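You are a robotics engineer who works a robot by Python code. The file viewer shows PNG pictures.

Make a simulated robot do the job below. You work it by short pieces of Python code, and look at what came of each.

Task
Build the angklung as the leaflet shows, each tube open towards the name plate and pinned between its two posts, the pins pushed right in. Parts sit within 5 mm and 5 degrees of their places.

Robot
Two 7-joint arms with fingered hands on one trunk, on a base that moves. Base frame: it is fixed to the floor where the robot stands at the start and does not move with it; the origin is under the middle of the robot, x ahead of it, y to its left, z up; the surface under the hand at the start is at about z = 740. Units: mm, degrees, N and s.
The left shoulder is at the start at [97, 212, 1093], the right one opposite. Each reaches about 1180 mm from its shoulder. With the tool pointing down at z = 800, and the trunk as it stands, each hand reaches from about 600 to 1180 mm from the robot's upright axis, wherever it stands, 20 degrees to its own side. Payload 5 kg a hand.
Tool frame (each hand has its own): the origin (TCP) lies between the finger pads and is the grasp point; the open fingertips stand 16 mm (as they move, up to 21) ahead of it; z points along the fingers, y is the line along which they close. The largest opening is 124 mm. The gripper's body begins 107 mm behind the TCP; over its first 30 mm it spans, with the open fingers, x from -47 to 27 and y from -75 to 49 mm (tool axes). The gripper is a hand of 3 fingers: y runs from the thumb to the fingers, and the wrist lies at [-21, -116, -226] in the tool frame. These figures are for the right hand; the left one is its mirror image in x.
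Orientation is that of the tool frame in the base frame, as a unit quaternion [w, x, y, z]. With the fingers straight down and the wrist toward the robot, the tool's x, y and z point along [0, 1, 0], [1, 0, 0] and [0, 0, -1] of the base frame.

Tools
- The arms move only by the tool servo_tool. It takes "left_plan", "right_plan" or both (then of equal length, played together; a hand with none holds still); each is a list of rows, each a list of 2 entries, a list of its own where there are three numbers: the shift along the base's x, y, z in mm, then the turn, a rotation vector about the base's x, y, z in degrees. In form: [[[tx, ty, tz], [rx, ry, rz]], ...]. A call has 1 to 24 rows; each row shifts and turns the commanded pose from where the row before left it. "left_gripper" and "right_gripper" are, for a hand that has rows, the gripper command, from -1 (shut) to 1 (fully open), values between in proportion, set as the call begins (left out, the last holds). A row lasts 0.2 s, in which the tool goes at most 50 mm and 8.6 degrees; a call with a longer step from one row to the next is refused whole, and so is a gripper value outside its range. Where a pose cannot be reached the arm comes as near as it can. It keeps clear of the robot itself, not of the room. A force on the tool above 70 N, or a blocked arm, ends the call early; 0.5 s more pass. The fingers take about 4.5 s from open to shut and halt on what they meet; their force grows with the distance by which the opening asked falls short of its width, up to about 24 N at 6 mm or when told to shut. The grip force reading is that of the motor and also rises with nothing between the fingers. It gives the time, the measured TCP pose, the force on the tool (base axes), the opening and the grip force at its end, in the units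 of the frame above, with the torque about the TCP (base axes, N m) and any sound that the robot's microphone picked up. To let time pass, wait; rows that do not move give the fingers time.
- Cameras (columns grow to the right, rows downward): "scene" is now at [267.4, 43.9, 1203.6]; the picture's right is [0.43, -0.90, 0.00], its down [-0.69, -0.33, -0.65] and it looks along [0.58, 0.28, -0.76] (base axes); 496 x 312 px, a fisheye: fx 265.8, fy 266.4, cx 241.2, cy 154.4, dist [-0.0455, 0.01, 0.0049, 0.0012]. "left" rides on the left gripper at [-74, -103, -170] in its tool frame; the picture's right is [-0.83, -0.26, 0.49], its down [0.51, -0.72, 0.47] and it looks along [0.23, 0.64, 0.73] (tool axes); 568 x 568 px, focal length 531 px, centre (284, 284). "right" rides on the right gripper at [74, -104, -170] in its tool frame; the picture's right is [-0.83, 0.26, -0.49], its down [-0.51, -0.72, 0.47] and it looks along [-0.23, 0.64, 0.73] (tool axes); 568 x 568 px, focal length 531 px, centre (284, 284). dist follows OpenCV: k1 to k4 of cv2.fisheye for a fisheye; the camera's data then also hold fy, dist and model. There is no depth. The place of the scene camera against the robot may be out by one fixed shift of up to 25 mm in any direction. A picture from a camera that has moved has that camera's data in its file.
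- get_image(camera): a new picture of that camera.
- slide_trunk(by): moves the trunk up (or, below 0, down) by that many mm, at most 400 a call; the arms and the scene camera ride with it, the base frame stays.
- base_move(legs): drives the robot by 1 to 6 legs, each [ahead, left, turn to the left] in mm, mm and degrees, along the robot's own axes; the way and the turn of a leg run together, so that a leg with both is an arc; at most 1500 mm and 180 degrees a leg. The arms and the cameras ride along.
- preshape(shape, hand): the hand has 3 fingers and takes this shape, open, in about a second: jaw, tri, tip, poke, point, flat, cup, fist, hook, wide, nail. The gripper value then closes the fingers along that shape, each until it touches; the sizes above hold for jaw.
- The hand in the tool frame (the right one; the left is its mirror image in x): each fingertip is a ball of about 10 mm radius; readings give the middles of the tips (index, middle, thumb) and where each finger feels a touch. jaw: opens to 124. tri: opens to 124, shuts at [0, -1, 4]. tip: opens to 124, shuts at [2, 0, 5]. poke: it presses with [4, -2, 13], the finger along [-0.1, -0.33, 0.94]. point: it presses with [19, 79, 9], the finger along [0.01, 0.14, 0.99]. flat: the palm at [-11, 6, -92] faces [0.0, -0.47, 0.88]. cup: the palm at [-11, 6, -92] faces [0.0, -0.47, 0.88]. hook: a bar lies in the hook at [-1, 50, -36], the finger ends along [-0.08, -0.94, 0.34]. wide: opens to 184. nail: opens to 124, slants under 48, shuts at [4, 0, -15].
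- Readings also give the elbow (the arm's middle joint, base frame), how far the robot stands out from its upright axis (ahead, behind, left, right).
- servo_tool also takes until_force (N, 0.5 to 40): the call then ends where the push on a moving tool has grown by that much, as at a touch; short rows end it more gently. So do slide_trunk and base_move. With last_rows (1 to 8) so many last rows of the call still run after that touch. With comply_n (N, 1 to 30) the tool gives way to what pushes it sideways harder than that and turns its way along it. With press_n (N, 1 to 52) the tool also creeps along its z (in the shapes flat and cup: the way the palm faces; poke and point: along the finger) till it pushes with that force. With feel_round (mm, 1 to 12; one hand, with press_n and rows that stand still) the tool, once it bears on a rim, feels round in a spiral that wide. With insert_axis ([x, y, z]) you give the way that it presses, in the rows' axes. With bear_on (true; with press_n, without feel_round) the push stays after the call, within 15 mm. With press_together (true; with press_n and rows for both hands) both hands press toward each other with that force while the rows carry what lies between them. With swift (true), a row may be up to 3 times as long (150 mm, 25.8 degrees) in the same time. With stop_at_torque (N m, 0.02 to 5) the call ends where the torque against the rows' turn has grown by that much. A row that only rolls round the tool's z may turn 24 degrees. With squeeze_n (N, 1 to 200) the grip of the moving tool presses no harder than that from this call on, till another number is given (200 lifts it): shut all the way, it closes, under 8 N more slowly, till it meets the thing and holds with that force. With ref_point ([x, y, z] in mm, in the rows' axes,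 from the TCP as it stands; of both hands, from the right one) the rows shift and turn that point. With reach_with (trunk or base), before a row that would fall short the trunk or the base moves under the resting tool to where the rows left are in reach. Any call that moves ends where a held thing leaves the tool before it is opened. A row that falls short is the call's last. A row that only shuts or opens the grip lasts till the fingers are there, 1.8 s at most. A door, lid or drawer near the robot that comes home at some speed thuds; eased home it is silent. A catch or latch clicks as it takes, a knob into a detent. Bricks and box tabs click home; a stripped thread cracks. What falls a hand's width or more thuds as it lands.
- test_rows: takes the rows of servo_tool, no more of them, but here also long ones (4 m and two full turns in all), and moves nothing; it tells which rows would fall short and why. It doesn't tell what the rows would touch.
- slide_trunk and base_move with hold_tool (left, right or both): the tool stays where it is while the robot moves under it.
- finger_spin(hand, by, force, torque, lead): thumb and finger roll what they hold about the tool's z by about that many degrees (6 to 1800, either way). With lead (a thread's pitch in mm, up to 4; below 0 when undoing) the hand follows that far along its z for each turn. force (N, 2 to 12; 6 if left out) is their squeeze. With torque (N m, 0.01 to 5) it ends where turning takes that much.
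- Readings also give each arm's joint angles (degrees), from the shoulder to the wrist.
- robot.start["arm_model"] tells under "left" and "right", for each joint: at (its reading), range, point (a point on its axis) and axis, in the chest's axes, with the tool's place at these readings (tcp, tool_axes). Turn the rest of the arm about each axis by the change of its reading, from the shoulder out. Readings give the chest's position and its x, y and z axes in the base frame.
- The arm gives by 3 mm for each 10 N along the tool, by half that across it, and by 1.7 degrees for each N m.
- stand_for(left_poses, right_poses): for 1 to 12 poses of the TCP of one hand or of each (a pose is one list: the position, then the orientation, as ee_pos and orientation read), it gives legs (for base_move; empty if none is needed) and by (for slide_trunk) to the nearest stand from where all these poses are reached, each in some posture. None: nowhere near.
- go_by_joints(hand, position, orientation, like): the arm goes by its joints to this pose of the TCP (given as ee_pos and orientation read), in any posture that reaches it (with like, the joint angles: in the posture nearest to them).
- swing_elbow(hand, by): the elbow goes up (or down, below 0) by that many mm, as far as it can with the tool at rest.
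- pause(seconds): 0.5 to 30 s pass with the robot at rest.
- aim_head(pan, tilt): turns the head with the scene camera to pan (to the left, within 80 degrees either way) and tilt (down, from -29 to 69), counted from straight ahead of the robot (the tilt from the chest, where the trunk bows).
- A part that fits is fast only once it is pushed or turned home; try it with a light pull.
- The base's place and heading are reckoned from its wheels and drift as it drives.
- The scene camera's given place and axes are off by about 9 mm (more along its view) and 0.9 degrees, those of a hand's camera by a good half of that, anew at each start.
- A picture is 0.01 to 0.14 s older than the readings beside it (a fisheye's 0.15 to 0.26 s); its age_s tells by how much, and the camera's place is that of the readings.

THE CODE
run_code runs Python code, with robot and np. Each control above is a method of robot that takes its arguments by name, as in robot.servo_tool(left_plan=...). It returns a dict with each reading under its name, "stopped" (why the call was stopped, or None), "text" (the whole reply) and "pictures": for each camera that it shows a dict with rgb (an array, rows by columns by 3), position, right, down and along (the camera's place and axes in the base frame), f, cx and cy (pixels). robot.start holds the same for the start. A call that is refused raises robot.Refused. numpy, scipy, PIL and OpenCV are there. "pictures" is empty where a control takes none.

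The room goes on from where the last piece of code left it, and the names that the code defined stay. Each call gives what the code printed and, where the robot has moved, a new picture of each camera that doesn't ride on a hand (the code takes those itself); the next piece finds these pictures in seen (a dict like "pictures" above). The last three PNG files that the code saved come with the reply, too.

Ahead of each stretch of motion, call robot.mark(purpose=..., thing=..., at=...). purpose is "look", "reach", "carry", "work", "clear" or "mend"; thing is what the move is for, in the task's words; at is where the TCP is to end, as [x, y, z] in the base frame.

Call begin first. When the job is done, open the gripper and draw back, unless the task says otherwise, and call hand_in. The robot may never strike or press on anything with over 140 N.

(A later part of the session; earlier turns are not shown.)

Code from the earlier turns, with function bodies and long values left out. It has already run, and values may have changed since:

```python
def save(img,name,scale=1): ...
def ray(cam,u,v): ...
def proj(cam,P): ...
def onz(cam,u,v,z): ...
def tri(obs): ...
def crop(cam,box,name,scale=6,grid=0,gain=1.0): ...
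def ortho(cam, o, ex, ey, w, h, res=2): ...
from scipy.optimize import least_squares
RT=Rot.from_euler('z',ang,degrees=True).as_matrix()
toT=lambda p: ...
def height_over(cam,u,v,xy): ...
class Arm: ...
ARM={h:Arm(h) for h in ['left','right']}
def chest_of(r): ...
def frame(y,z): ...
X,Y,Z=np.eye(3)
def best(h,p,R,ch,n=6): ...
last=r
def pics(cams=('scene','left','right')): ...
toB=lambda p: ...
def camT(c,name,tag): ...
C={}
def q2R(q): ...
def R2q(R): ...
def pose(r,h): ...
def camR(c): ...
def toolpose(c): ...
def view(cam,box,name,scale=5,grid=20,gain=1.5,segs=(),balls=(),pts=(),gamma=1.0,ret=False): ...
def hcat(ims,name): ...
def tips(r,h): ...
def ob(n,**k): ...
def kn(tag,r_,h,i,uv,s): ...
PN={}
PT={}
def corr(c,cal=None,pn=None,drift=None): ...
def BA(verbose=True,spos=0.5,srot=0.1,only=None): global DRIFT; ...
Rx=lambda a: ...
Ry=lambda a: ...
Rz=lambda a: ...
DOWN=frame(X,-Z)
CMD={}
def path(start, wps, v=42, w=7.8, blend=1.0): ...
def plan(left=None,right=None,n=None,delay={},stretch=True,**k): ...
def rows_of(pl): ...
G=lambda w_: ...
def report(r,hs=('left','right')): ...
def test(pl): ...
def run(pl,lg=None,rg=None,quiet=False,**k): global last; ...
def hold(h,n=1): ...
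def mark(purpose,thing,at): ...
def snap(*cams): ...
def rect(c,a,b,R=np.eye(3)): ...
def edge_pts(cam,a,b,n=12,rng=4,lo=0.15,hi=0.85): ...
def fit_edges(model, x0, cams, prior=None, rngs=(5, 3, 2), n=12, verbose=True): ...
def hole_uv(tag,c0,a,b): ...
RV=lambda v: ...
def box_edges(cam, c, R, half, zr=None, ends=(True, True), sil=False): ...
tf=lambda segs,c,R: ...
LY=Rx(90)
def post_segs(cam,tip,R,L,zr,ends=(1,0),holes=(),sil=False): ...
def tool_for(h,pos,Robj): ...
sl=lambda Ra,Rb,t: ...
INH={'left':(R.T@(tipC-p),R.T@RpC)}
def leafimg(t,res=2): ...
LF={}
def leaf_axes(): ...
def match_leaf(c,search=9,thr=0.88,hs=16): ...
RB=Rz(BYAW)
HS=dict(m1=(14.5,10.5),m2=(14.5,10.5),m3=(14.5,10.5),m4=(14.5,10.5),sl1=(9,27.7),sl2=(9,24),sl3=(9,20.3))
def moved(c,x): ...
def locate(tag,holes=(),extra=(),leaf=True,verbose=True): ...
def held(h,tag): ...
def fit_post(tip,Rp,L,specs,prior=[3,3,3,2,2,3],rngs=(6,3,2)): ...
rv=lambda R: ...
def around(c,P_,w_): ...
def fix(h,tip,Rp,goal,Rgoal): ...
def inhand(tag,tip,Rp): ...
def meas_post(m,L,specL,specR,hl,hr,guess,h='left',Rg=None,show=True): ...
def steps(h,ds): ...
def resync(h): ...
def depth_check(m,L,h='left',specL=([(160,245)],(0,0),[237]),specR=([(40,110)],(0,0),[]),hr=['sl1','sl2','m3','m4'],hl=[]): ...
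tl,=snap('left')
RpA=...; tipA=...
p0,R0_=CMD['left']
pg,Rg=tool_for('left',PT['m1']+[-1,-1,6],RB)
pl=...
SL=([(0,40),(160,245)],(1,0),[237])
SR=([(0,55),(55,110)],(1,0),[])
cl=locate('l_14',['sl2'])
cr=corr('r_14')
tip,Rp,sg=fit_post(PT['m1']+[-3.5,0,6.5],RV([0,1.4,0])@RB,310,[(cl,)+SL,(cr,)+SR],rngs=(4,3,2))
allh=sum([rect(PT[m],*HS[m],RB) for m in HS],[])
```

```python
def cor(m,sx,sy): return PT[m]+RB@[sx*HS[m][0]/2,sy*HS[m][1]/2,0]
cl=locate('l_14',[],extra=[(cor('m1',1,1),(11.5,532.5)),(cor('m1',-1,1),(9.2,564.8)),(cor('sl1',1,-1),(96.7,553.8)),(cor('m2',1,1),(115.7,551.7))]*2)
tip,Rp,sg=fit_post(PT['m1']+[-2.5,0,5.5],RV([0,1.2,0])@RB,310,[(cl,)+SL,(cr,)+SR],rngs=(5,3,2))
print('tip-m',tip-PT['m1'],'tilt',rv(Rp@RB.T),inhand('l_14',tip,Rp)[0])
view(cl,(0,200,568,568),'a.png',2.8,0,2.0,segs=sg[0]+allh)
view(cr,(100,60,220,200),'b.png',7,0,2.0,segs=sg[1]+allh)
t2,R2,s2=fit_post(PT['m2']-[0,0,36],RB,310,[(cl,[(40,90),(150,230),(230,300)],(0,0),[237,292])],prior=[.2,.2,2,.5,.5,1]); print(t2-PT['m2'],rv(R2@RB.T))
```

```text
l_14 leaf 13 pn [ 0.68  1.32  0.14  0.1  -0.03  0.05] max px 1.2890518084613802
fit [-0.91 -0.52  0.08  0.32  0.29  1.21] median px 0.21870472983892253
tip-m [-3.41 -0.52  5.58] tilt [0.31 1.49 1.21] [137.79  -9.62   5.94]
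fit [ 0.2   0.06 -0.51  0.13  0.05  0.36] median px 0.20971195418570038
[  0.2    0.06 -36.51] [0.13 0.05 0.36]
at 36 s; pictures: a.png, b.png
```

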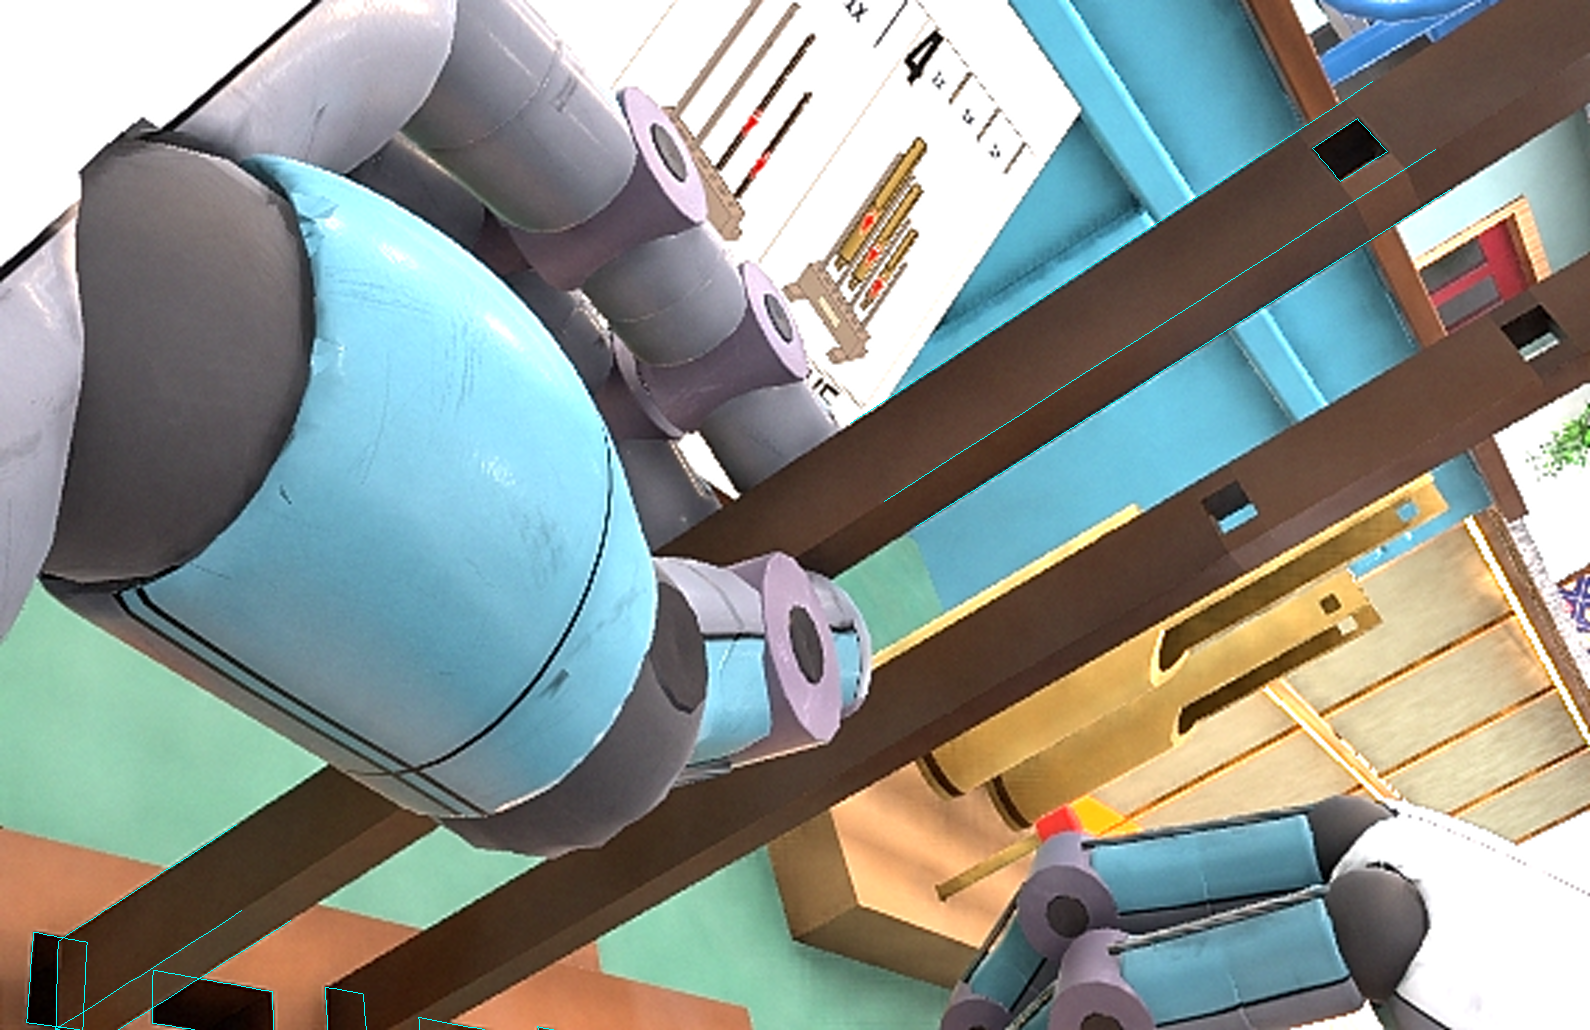

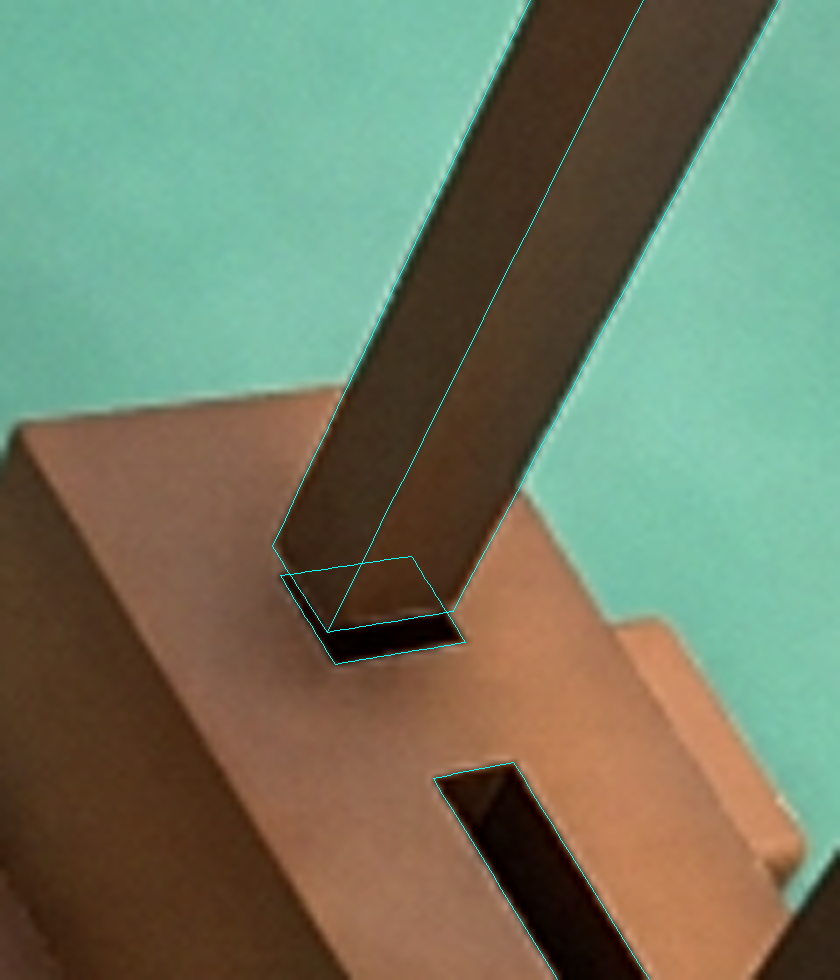

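```python
def locate2(tag,segs,x0=None,extra=(),leaf=True,rngs=(5,3,2),n=8):
    PN.pop(tag,None); c0=corr(tag); x=np.zeros(6) if x0 is None else np.array(x0,float); xp=x.copy()
    for rg in rngs:
        c=moved(c0,x); ps=[];us=[]
        if leaf:
            for k,u in match_leaf(c,thr=0.93).items(): ps.append(PT[k]);us.append(u)
        for P_,u in extra: ps.append(P_);us.append(u)
        ps=np.array(ps).reshape(-1,3);us=np.array(us).reshape(-1,2)
        E=[edge_pts(c,a,b,n=n,rng=rg) for a,b in segs]
        def res(x):
            c=moved(c0,x); o=[]
            for (a,b),es in zip(segs,E):
                if not es: continue
                ua,ub=proj(c,np.array([a,b])); d=(ub-ua)/np.linalg.norm(ub-ua); nr=np.array([-d[1],d[0]]); o+=[(e[0]-ua)@nr for e in es]
            return np.r_[((proj(c,ps)-us)/0.4).ravel(),np.array(o)/0.6,(x-xp)/[1.2,1.2,1.2,.25,.25,.25]]
        s=least_squares(res,x,loss='cauchy',f_scale=2); x=s.x
    PN[tag]=x; print(tag,'pts',len(ps),'pn',x,'med',np.median(np.abs(s.fun)).round(2)); return corr(tag)
bw=lambda m,v: PT[m]+RB@np.array(v,float)
def stand_segs(c,m,L,zr,holes=(),ends=(0,0),sil=False): 
    t=PT[m]-[0,0,36.3]; return tf(post_segs(c,t,RB,L,zr,ends=ends,holes=holes,sil=sil),t,RB)
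INH['left']=inhand('l_14',tip,Rp)
run(plan(left=[fix('left',tip,Rp,PT['m1']+[0,0,1.8],RB)],v=4))
def meas1(guess):
    tl,tr=snap('left','right')
    cl=locate2(tl,stand_segs(corr(tl),'m2',310,[(38,85),(150,230)],[237,292])+[(bw('m1',[24,5,0]),bw('m1',[24,-20,0])),(bw('m1',[24,-70,0]),bw('m1',[24,-95,0]))],x0=PN['l_14'])
    cr=locate(tr,['sl1','sl2','m3','m4'])
    tip,Rp,sg=fit_post(PT['m1']+guess,RB,310,[(cl,)+SL,(cr,)+SR],rngs=(5,3,2))
    print('tip-m',tip-PT['m1'],'tilt',rv(Rp@RB.T),inhand(tl,tip,Rp)[0])
    hcat([view(c,around(c,PT['m1']+[0,0,15],50),'',8,0,2.2,segs=s+allh,ret=True) for c,s in zip([cl,cr],sg)],'a.png')
    return tip,Rp
tip,Rp=meas1([0,0,1.8])
```

```text
t 37.7 stopped: None
  left pos [423.42 170.34 935.2 ] err [-0.06 -0.28  0.8 ] rot err [0.15 0.22 0.1 ] F [ 0.58 -0.16 -1.2 ] M [-0.    0.02 -0.03] w 8.9 gf 14.9
    q [44.9, 22.8, 3.7, 119.5, 84.6, -51.8, 45.1] elbow [-66. 444. 664.] tips [[-8.3, 15.3, 4.8], [14.7, 11.7, 3.9], [-0.7, -15.9, 3.1]]
  | left_touch: [[-8.6, 6.7, 4.4], [15.0, 5.5, 5.2], [0.2, -8.4, 3.6]]
  | left joints allow a turn about the tool's z of: [200.0, -170.0]
['l_15', 'r_15']
l_15 pts 13 pn [-0.29  0.09  1.6   0.15  0.09  0.19] med 0.36
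r_15 leaf 8 pn [-1.4   0.27  0.13 -0.06 -0.01  0.05] max px 0.12816066609195786
fit [-3.01  0.53  0.72  0.03  0.26  0.08] median px 0.20136977481827137
tip-m [-3.01  0.53  2.52] tilt [0.03 0.26 0.08] [137.87  -9.74   5.59]
at 38 s; pictures: scene, a.png
```

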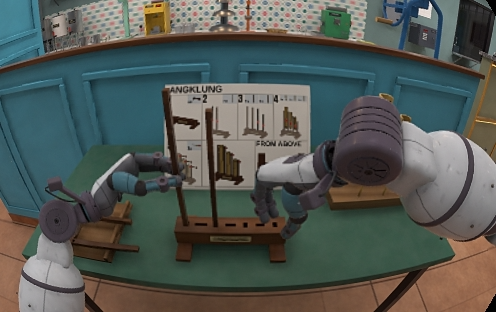

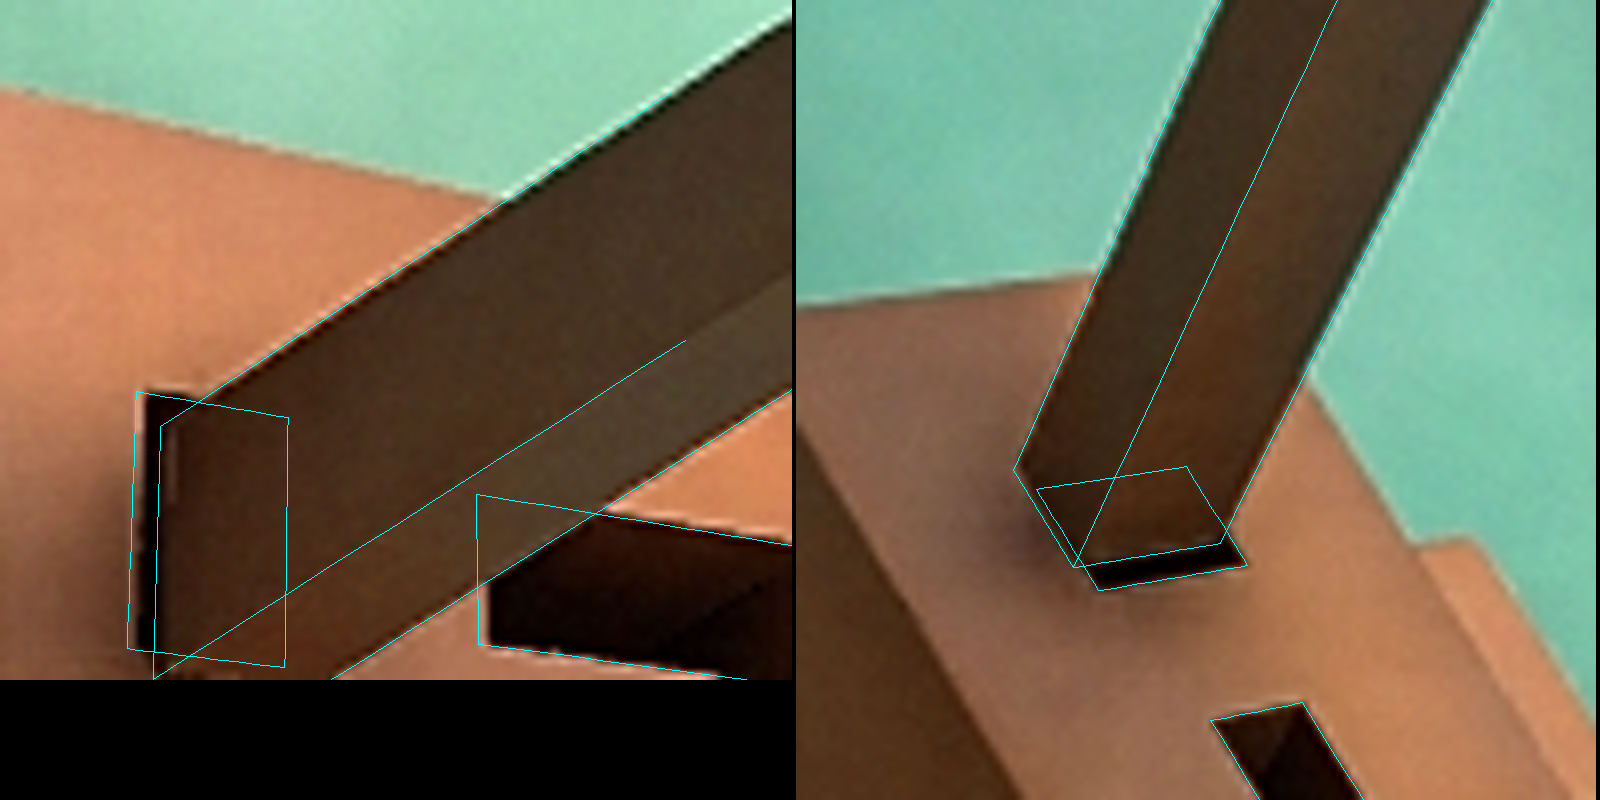

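```python
run(steps('left',[[1.6,-0.4,-0.5],[1.4,-0.3,-0.5]]))
tip,Rp=meas1([0,0,1.5])
```

```text
t 38.6 stopped: None
  left pos [426.76 170.77 935.1 ] err [0.27 0.85 1.7 ] rot err [0.15 0.22 0.1 ] F [-0.05  0.95  0.2 ] M [-0.    0.02 -0.04] w 8.9 gf 15.1
    q [45.3, 22.7, 3.5, 119.0, 84.7, -51.8, 44.9] elbow [-60. 442. 668.] tips [[-8.3, 15.3, 4.8], [14.7, 11.7, 3.9], [-0.7, -15.9, 3.1]]
  | left_touch: [[-8.7, 6.7, 3.8], [14.9, 5.1, 5.1], [-0.1, -8.3, 4.2]]
  | left joints allow a turn about the tool's z of: [200.0, -170.0]
['l_16', 'r_16']
l_16 pts 13 pn [-0.09  1.65  0.33  0.08  0.08  0.05] med 0.37
r_16 leaf 8 pn [-1.38  0.25  0.12 -0.07 -0.02  0.05] max px 0.12821166858313404
fit [0.88 0.73 0.73 0.05 0.26 0.14] median px 0.18268209316070472
tip-m [0.88 0.73 2.23] tilt [0.05 0.26 0.14] [137.91  -9.8    5.53]
at 39 s; pictures: scene, a.png
```

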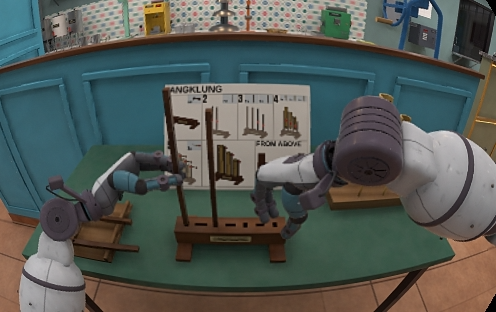

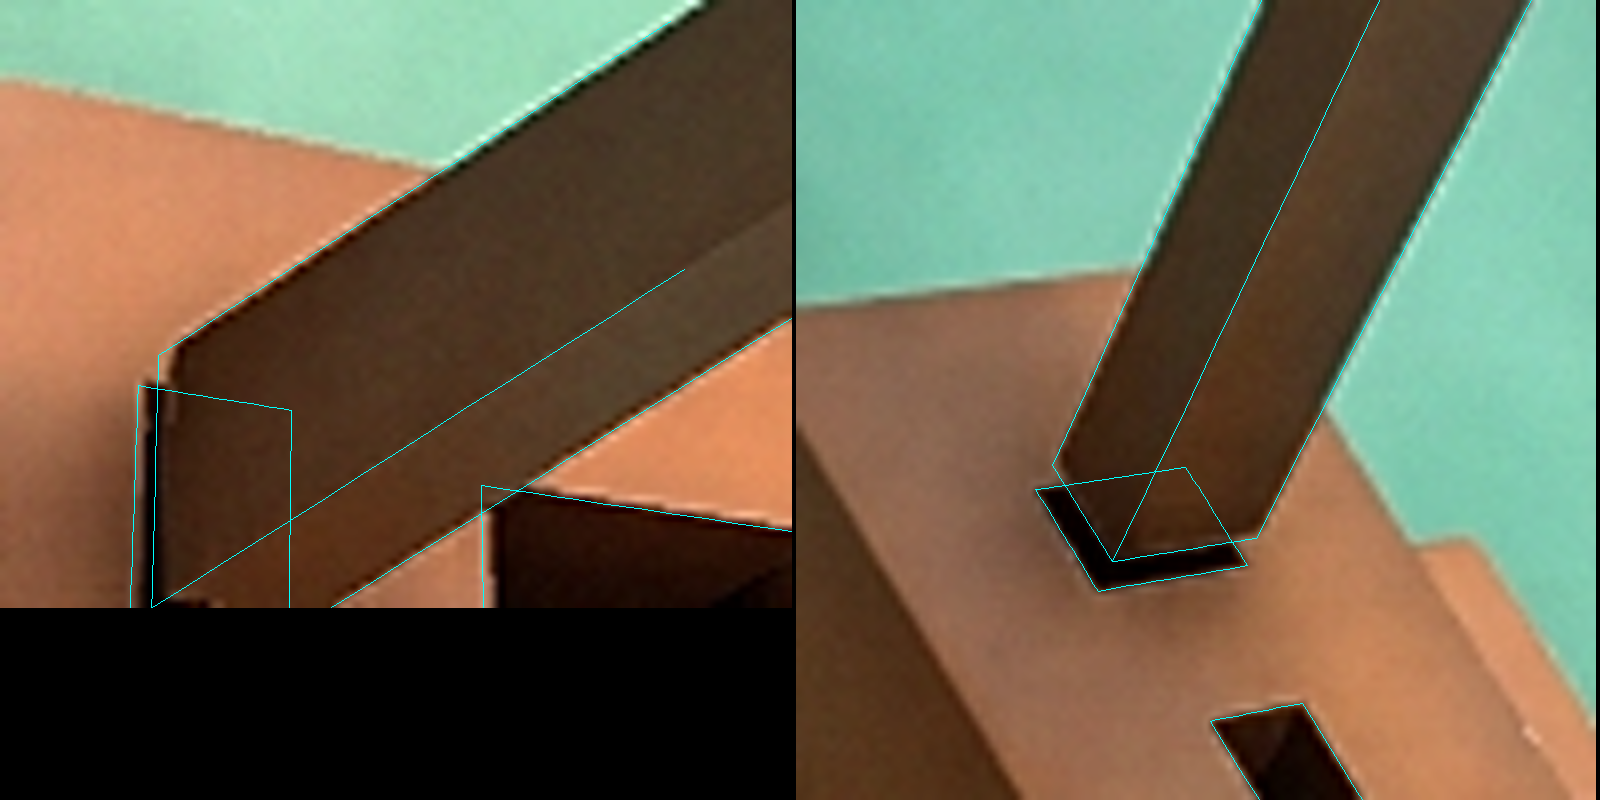

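```python
mark('work','second long post',CMD['left'][0]-[0,0,39])
INH['left']=inhand('l_16',tip,Rp)
r=run(steps('left',[[-0.9,-0.6,-0.7],[0,0,-1.5],[0,0,-1.5],[0,0,-2.5],[0,0,-3],[0,0,-4]]),until_force=3)
tl,tr=snap('left','right')
cl=locate2(tl,stand_segs(corr(tl),'m2',310,[(38,85),(150,230)],[237,292]),x0=PN['l_14']); cr=locate(tr,['sl1','sl2','m3','m4'])
print(held('left',tl)[0]-PT['m1'])
hcat([view(c,around(c,PT['m1']+[0,0,15],50),'',8,0,2.2,segs=allh,ret=True) for c in [cl,cr]],'a.png')
```

```text
t 40.2 stopped: None
  left pos [426.34 168.91 920.1 ] err [ 0.76 -0.41 -0.1 ] rot err [0.09 0.17 0.05] F [-0.43  0.33 -0.3 ] M [ 0.01  0.02 -0.01] w 8.9 gf 14.4
    q [44.2, 22.3, 3.3, 118.3, 85.4, -51.4, 42.8] elbow [-68. 440. 662.] tips [[-8.3, 15.3, 4.8], [14.7, 11.7, 3.9], [-0.7, -15.9, 3.1]]
  | left_touch: [[-9.1, 7.0, 3.7], [14.9, 5.2, 5.1], [0.3, -7.6, 4.0]]
  | left joints allow a turn about the tool's z of: [200.0, -170.0]
['l_17', 'r_17']
l_17 pts 13 pn [-0.26  1.22  0.57  0.15  0.1   0.23] med 0.19
r_17 leaf 8 pn [-1.4   0.25  0.13 -0.06 -0.02  0.05] max px 0.1295941662400253
[ -0.12  -0.41 -12.11]
at 40 s; pictures: scene, a.png
```

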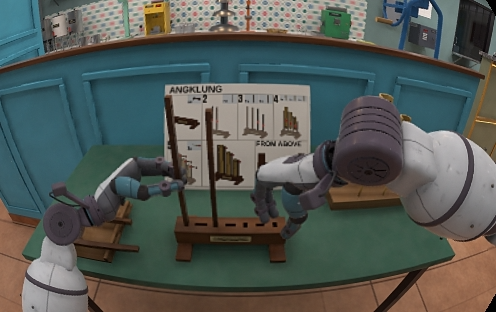

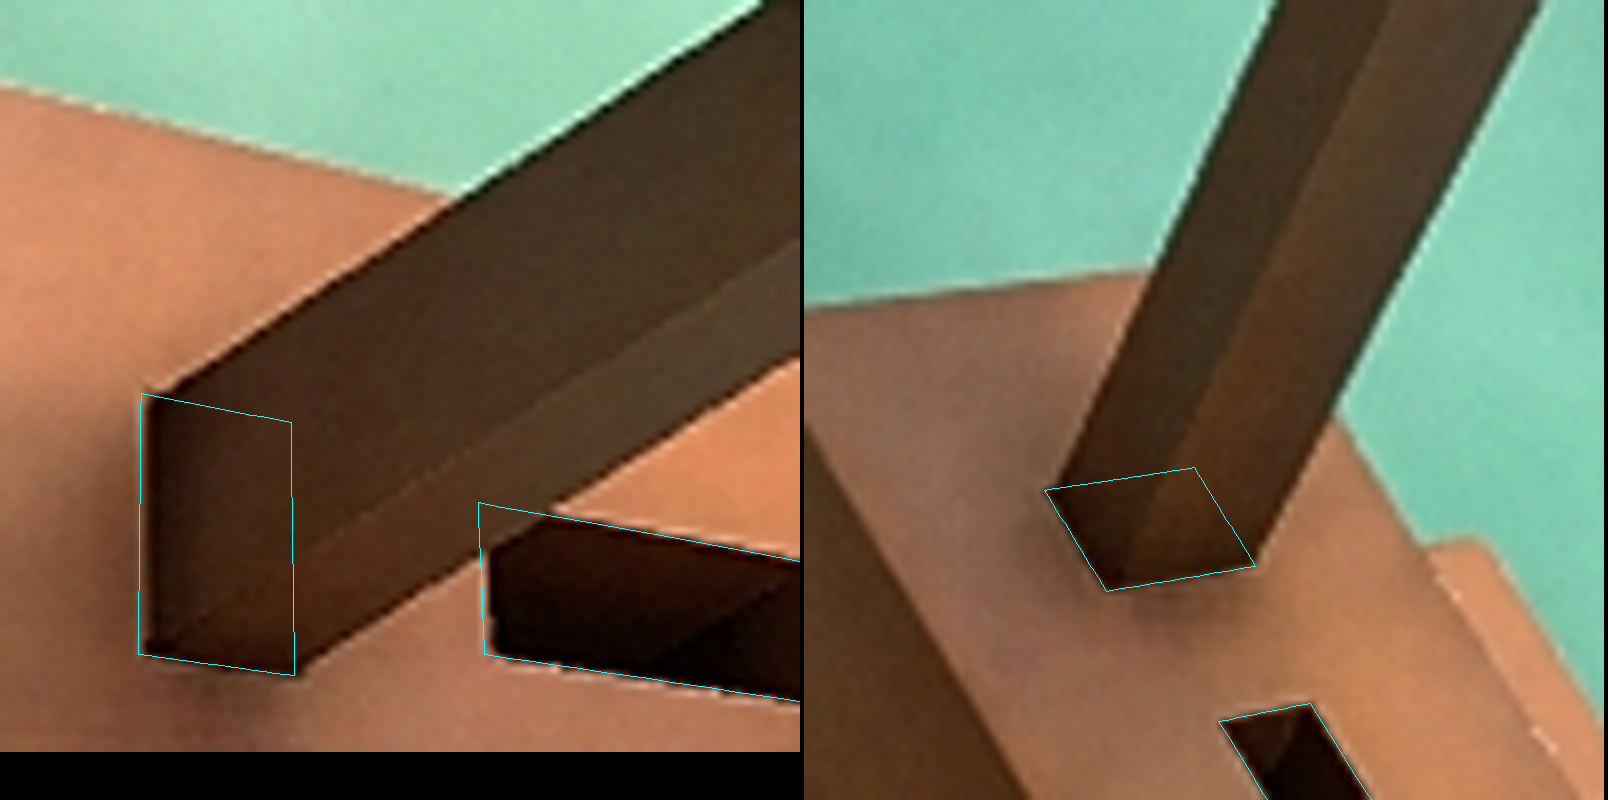

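```python
r=run(steps('left',[[0,0,-5]]*4+[[0,0,-3.5],[0,0,-2.5],[0,0,-1.5]]),until_force=10)
mark('clear','second long post',CMD['left'][0]+[0,40,5])
run(hold('left',1),lg=G(24),quiet=True); print(last['left_grip_width'])
ts,tl,tr=snap('scene','left','right')
cl=locate2(tl,stand_segs(corr(tl),'m2',310,[(38,85),(150,230)],[237,292]),x0=PN['l_14']); cr=locate(tr,['sl1','sl2','m3','m4'])
t1,R1,sg=fit_post(PT['m1']-[0,0,36],RB,310,[(cl,[(160,245)],(0,0),[237]),(cr,[(40,110)],(0,0),[])]); print(t1-PT['m1'],rv(R1@RB.T))
def chestT(r):
    p,R=chest_of(r); return toT(p),RT.T@R
ch=chestT(last); print(ch[0])
FRONT=frame(Y,X); SIDE=frame(X,Y)
for h,n,p,R in [('left','place4 front',[421,-31,880],FRONT),('right','place4 front',[421,-31,880],FRONT),('right','pickD',[359,405,767],DOWN),('right','pickB',[443,410,770],DOWN),('right','place3',[425,31,900],SIDE)]:
    _,q,ep,er,mg,pts=best(h,p,R,ch); print(h,n,q.round(0),round(ep),round(er),'mg',round(mg),'elb',pts[3].round(0),'wr',pts[5].round(0))
# posts B and D on the rack
cs=locate(ts,[])
c12=corr('l_12')
RB0=Rz(-2.5)@LY@Rz(90)
tB,RpB,sgB=fit_post(np.array([447,517,765.]),RB0,200,[(c12,[(60,150)],(0,0),[]),(locate('s_12',[]),[(0,100),(100,200)],(1,1),[])],prior=[5,3,.3,.05,.1,3],rngs=(3,2,2)); print(tB,rv(RpB@RB0.T))
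RD0=Rz(2.3)@Rx(-90)
tD,RpD,sgD=fit_post(np.array([364,277.5,763.]),RD0,255,[(corr('l_2'),[(60,215)],(0,0),[182]),(corr('l_3'),[(100,215)],(0,0),[182])],prior=[5,3,.3,.05,.1,3],rngs=(5,3,2)); print(tD,rv(RpD@RD0.T))
view(c12,(200,380,568,568),'a.png',4,0,1.6,segs=sgB[0]); view(corr('s_12'),(30,170,170,280),'b.png',8,0,1.8,segs=sgB[1]+tf(post_segs(cs,tD,RpD,255,[(0,255)],(1,1)),tD,RpD))
```

```text
t 42.1 stopped: None
  left pos [426.62 169.14 894.9 ] err [ 1.03 -0.18  2.2 ] rot err [-0.19 -0.15  0.15] F [ 0.71 -0.82  7.4 ] M [-0.02 -0.06 -0.01] w 9.2 gf 14.8
    q [42.5, 21.3, 3.3, 116.6, 87.4, -50.8, 38.2] elbow [-84. 435. 656.] tips [[-8.3, 15.3, 4.8], [16.5, 11.8, 5.0], [-0.7, -15.9, 3.1]]
  | left_touch: [[-9.2, 7.0, 4.1], [14.9, 5.3, 5.1], [-0.6, -7.7, 4.7]]
  | left joints allow a turn about the tool's z of: [190.0, -180.0]
23.8
['s_18', 'l_18', 'r_18']
l_18 pts 15 pn [-1.48  0.78  2.03  0.14  0.18  0.16] med 0.21
r_18 leaf 8 pn [-1.41  0.22  0.17 -0.06 -0.02  0.05] max px 0.1264800701285651
fit [-0.64 -0.6  -0.26 -0.11  0.22  0.92] median px 0.22529608590486205
[ -0.64  -0.6  -36.26] [-0.11  0.22  0.92]
[-188.34   45.69 1106.  ]
left place4 front [ 48. -10. -48. 109. -86. -88. 146.] 0 0 mg 13 elb [-53. 149. 642.] wr [ 195. -147.  859.]
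right place4 front [ 76.  58. -65. 135. -24. -34.  -8.] 0 0 mg 9 elb [  20. -553.  887.] wr [ 195. -147.  901.]
right pickD [119.  -9. -96.  91.  47. -93. 101.] 0 0 mg 14 elb [ 290.  -55. 1034.] wr [243. 384. 993.]
right pickB [116. -10. -92.  79.  44. -88.  90.] 0 0 mg 13 elb [ 286.  -52. 1014.] wr [327. 389. 996.]
right place3 [  64.   48.  -42.  119. -109.   12. -105.] 0 0 mg 25 elb [   5. -509.  810.] wr [ 309. -195.  879.]
s_18 leaf 14 pn [-0.58 -0.07  0.08  0.04  0.11 -0.04] max px 0.32101604188326865
s_12 leaf 14 pn [-0.78 -0.04  0.18  0.02  0.09 -0.01] max px 0.32823582180797933
fit [-0.65 -3.28  1.78 -0.01  0.07 -0.3 ] median px 0.642155872690469
[446.35 513.72 766.78] [-0.01  0.07 -0.3 ]
fit [ 1.57  3.92 -7.12  0.    0.05 -0.04] median px 0.7277506486397518
[365.57 281.42 755.88] [ 0.    0.05 -0.04]
at 44 s; pictures: scene, a.png, b.png
```

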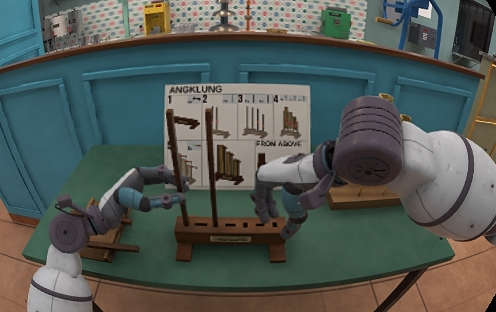

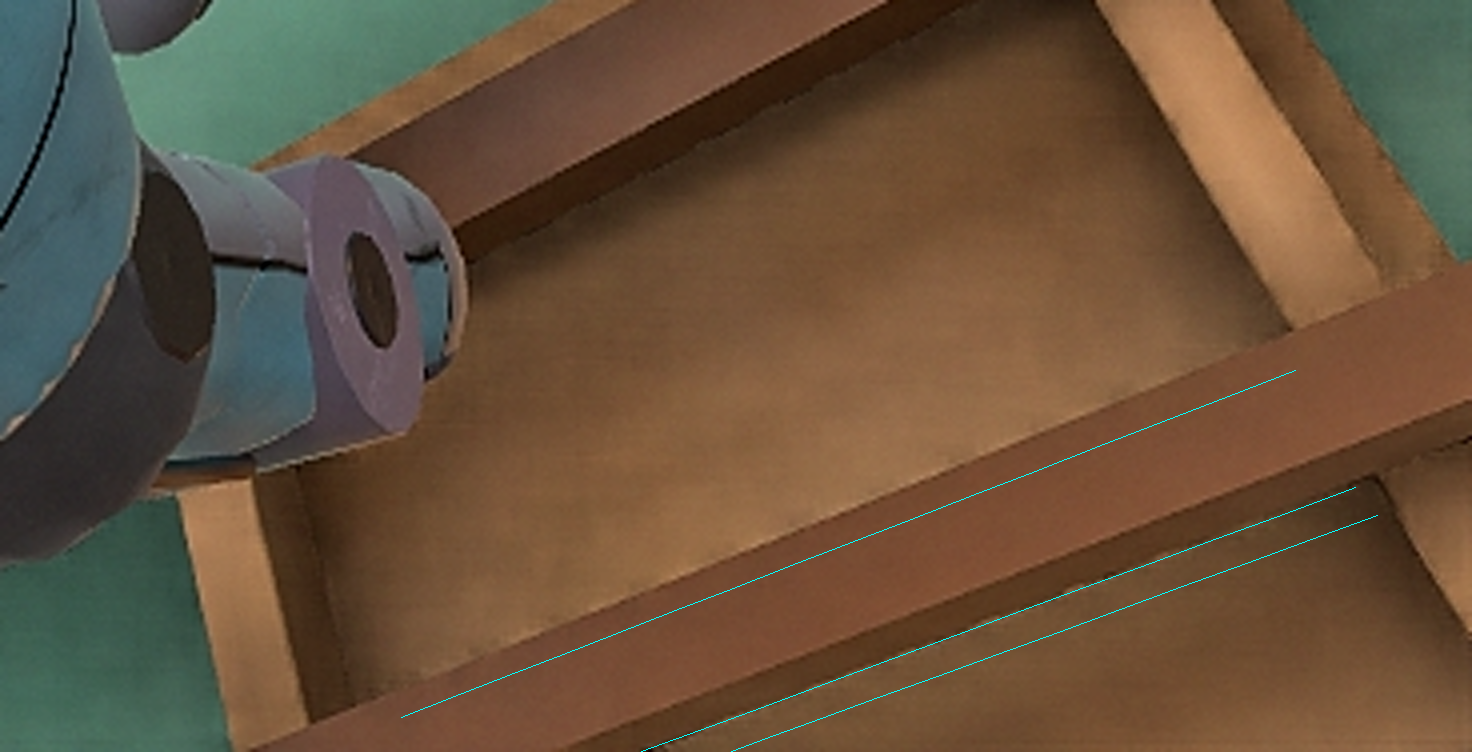

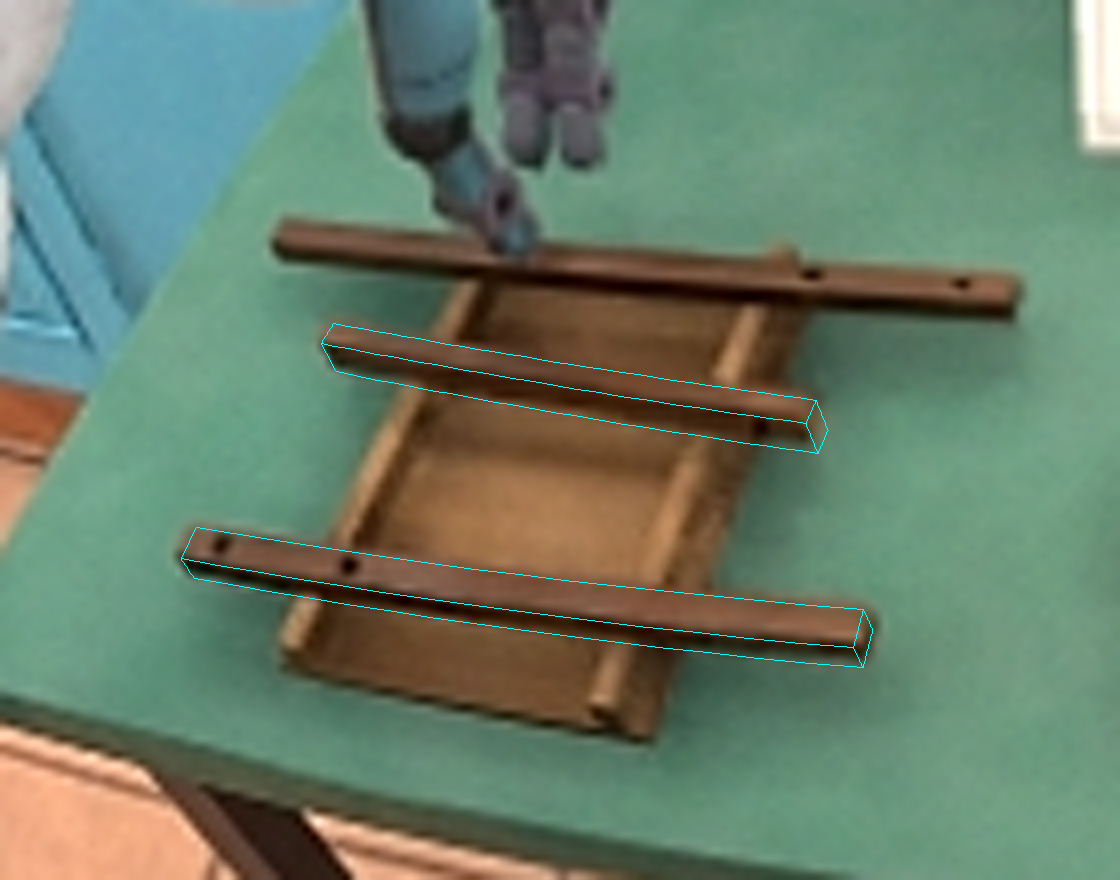

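```python
def testw(**ws):
    kw={}
    for h,w_ in ws.items():
        P=[CMD[h][0]]+[np.array(a[0],float) for a in w_]; Rs=[CMD[h][1]]
        for a in w_: Rs.append(Rs[-1] if a[1] is None else a[1])
        kw[h+'_plan']=rows_of((np.array(P),np.array(Rs)))
    r=robot.test_rows(**kw); print(r['text']); return r
def simq(h,pl,every=2):
    q=np.array(last[h+'_joint angles']); ch=chestT(last)
    for i,(p,R) in enumerate(zip(*pl[h])):
        q,ep,er,pts=ARM[h].ik(p,R,ch,q,it=30)
        if i%every==0 or i==len(pl[h][0])-1: print(i,p.round(0),q.round(0),round(ep),round(er),'elb',pts[3].round(0),'wr',pts[5].round(0))
p0,R0_=CMD['left']; pr,Rr=CMD['right']
Lw=[(p0+[0,35,3],None),([440,380,890],sl(R0_,DOWN,0.6)),([443,415,805],DOWN),([443,415,770],DOWN),([443,415,800],DOWN),([450,640,880],DOWN),([450,640,880],DOWN),([450,640,880],DOWN),([450,640,880],DOWN),([450,640,880],DOWN),([450,640,880],DOWN),([370,300,940],sl(DOWN,FRONT,0.5)),([360,-20,930],FRONT),([421,-31,900],FRONT),([421,-31,860],FRONT)]
Rw=[(pr,None)]*6+[([315,130,870],Rz(25)@DOWN),([358,405,767],DOWN),([330,200,940],sl(DOWN,SIDE,0.6)),([425,31,890],SIDE),([500,-300,1100],DOWN)]+[([500,-300,1100],DOWN)]*4
r=testw(left=Lw,right=Rw); print(r.keys())
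simq('left',plan(left=Lw[:6]+Lw[11:]),4)
```

```text
left hand would fall short: row 12, 13, 14, 15 (row 12: joint 4 at its end (1 is at the shoulder); short by 54.0 mm and 9.0 degrees; another posture of the arm reaches the last pose; with reach_with the robot looks for a place from which the rows are in reach)
left fingertips at the last pose, as now bent (base frame): [[414.0, 105.0, 868.0], [414.0, 105.0, 844.0], [425.0, 62.0, 860.0]]
right fingertips at the last pose, as now bent (base frame): [[584.0, -141.0, 1096.0], [590.0, -163.0, 1095.0], [536.0, -163.0, 1096.0]]
dict_keys(['stopped', 'text', 'left hand would fall short', 'left fingertips at the last pose, as now bent (base frame)', 'right fingertips at the last pose, as now bent (base frame)', 'pictures'])
0 [426. 169. 893.] [ 42.  21.   3. 116.  87. -51.  38.] 0 0 elb [-83. 433. 657.] wr [306. 392. 865.]
4 [430. 258. 894.] [ 45.  34.   7. 115.  87. -59.  38.] 0 0 elb [-71. 525. 709.] wr [309. 479. 932.]
8 [438. 358. 891.] [ 52.  50.   4. 114.  78. -71.  36.] 0 0 elb [-50. 625. 811.] wr [ 317.  527. 1038.]
12 [442. 403. 833.] [ 59.  57. -10. 117.  58. -78.  34.] 0 0 elb [-34. 656. 866.] wr [ 324.  471. 1048.]
16 [444. 448. 812.] [ 60.  60. -15. 117.  50. -80.  31.] 0 0 elb [-38. 668. 885.] wr [ 328.  470. 1037.]
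20 [449. 604. 867.] [ 56.  70.  -5. 104.  65. -74.  16.] 0 0 elb [-80. 707. 953.] wr [ 333.  625. 1093.]
24 [421. 518. 902.] [ 38.  68.  13. 121.  56. -68.  43.] 0 0 elb [-128.  702.  920.] wr [ 254.  554. 1090.]
28 [384. 360. 929.] [ 41.  51.   4. 143.  24. -79.  78.] 0 0 elb [-105.  630.  800.] wr [ 163.  385. 1053.]
32 [367. 198. 937.] [  64.   38.  -46.  144.  -27. -100.  118.] 32 2 elb [ 36. 532. 760.] wr [147. 160. 973.]
36 [362.  35. 932.] [  66.   11.  -65.  129.  -66. -113.  133.] 0 0 elb [ 79. 318. 689.] wr [124. -55. 924.]
40 [421. -31. 870.] [  65.    3.  -65.  108.  -69. -111.  152.] 0 0 elb [ 79. 248. 685.] wr [ 195. -147.  849.]
41 [421. -31. 860.] [  65.    3.  -65.  108.  -69. -111.  154.] 0 0 elb [ 75. 250. 683.] wr [ 195. -147.  839.]
at 44 s; pictures: scene
```

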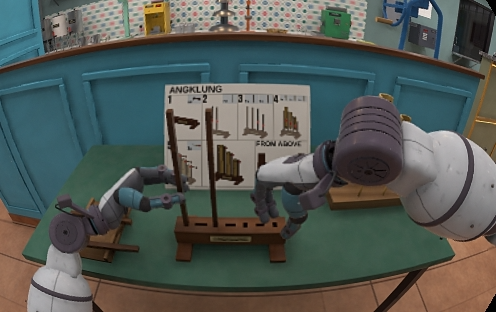

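```python
LS=frame(X,-Y)
Lw2=Lw[:11]+[([380,330,930],sl(DOWN,LS,0.7)),([355,60,930],Rz(20)@LS),([375,-31,925],Rz(70)@LS),([421,-31,910],FRONT),([421,-31,860],FRONT),([380,-31,865],FRONT)]
Rw2=Rw+[Rw[-1]]*2
testw(left=Lw2,right=Rw2)
simq('left',plan(left=Lw2[:6]+Lw2[11:]),4)
Lw3=[Lw[0],([440,420,900],sl(R0_,DOWN,0.3)),([450,650,930],sl(R0_,DOWN,0.3))]
Rw3=[(pr,None)]*3+[([315,130,870],Rz(25)@DOWN),([358,405,767],DOWN),([330,200,940],sl(DOWN,SIDE,0.6)),([425,31,890],SIDE),([425,-10,890],SIDE),([340,0,890],sl(SIDE,DOWN,.3)),([330,200,870],DOWN),([443,410,770],DOWN),([340,250,900],sl(DOWN,FRONT,0.3)),([345,30,930],sl(DOWN,FRONT,0.7)),([421,-31,910],FRONT),([421,-31,860],FRONT),([390,-31,865],FRONT)]
testw(left=Lw3+[Lw3[-1]]*(len(Rw3)-3),right=Rw3)
```

```text
every row is in reach
left fingertips at the last pose, as now bent (base frame): [[374.0, 94.0, 873.0], [374.0, 94.0, 849.0], [385.0, 51.0, 865.0]]
right fingertips at the last pose, as now bent (base frame): [[584.0, -141.0, 1096.0], [590.0, -163.0, 1095.0], [536.0, -163.0, 1096.0]]
0 [426. 169. 893.] [ 42.  21.   3. 116.  87. -51.  38.] 0 0 elb [-83. 433. 657.] wr [306. 392. 865.]
4 [430. 258. 894.] [ 45.  34.   7. 115.  87. -59.  38.] 0 0 elb [-71. 525. 709.] wr [309. 479. 932.]
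8 [438. 358. 891.] [ 52.  50.   4. 114.  78. -71.  36.] 0 0 elb [-50. 626. 812.] wr [ 317.  527. 1038.]
12 [442. 403. 833.] [ 59.  57. -10. 117.  58. -78.  34.] 0 0 elb [-34. 656. 866.] wr [ 324.  471. 1048.]
16 [444. 450. 812.] [ 60.  61. -15. 117.  51. -80.  31.] 0 0 elb [-38. 668. 886.] wr [ 328.  471. 1038.]
20 [449. 605. 868.] [ 56.  71.  -5. 104.  65. -74.  15.] 0 0 elb [-80. 707. 954.] wr [ 333.  627. 1093.]
24 [423. 522. 899.] [ 48.  67.   7. 107.  82. -73.  23.] 0 0 elb [-94. 698. 921.] wr [ 308.  633. 1096.]
28 [389. 372. 923.] [ 42.  53.  14. 117.  92. -66.  38.] 0 0 elb [-104.  644.  819.] wr [ 274.  568. 1037.]
32 [369. 211. 930.] [ 38.  37.   6. 132.  70. -51.  63.] 0 0 elb [-121.  551.  718.] wr [219. 413. 966.]
36 [357.  58. 930.] [ 33.   8. -10. 140.  27. -47.  78.] 0 0 elb [-158.  315.  618.] wr [162. 220. 910.]
40 [368.  -1. 927.] [ 21. -23. -25. 137. -34. -36.  90.] 0 0 elb [-255.   57.  667.] wr [118.  41. 905.]
44 [407. -31. 914.] [ 33. -23. -38. 116. -93. -63. 139.] 0 0 elb [-166.   50.  662.] wr [ 171. -122.  892.]
48 [380. -31. 865.] [  31.  -21.  -41.  112. -100.  -70.  148.] 0 0 elb [-184.   67.  654.] wr [ 154. -147.  844.]
right hand would fall short: row 13, 14 (row 13: joint 4 at its end (1 is at the shoulder); short by 38.0 mm and 8.0 degrees; another posture of the arm reaches the last pose; with reach_with the robot looks for a place from which the rows are in reach)
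left fingertips at the last pose, as now bent (base frame): [[283.0, 745.0, 936.0], [281.0, 756.0, 915.0], [240.0, 738.0, 927.0]]
right fingertips at the last pose, as now bent (base frame): [[381.0, 99.0, 857.0], [382.0, 100.0, 880.0], [395.0, 49.0, 865.0]]
at 44 s; pictures: scene
```

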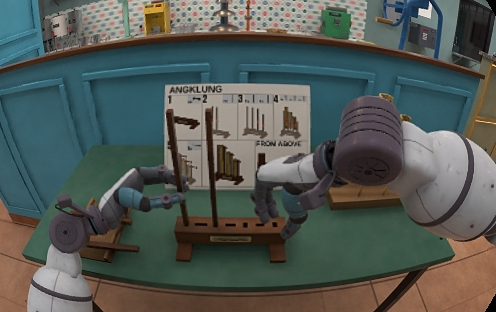

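```python
mark('reach','short post',[443,397,769])
p0,R0_=CMD['left']; RgB=Rz(-2.8)@DOWN
pl=plan(left=[(p0+[0,35,3],None,16),([436,330,880],sl(R0_,RgB,0.6)),([443.5,397,803],RgB)])
test(pl); run(pl)
ts,tl=snap('scene','left')
cl=locate(tl,[])
tB,RpB,sgB=fit_post(np.array([448,517,764.5]),Rz(-2.8)@LY@Rz(90),200,[(cl,[(140,200)],(0,1),[182])],prior=[5,3,.3,.05,.1,3],rngs=(8,5,3,2)); print(tB,rv(RpB@(LY@Rz(90)).T),tB+RpB@[0,0,120],toolpose(C[tl])[0])
view(cl,(0,200,568,568),'a.png',2.5,20,1.6,segs=sgB[0],balls=tips(last,'left'))
```

```text
16 rows: every row is in reach
left fingertips at the last pose, as now bent (base frame): [[344.0, 498.0, 798.0], [339.0, 522.0, 798.0], [300.0, 497.0, 799.0]]
t 48.0 stopped: None
  left pos [445.81 397.   802.6 ] err [ 2.31  0.   -0.4 ] rot err [-0.07  0.09  0.05] F [0.25 0.14 0.4 ] M [-0.01  0.01  0.  ] w 23.9 gf 0.2
    q [62.6, 56.3, -18.9, 118.6, 47.6, -82.3, 32.0] elbow [-11. 647. 863.] tips [[-7.9, 21.3, 4.4], [16.3, 21.7, 4.9], [-0.7, -22.5, 3.7]]
  | left joints allow a turn about the tool's z of: [210.0, -120.0]
['s_19', 'l_19']
fit [ 2.34  1.23 -0.04  0.    0.03  0.53] median px 0.19971534835202698
[450.34 518.23 764.46] [ 0.    0.03 -2.27] [445.58 398.33 764.46] [445.65 397.18 802.35]
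at 48 s; pictures: scene, a.png
```

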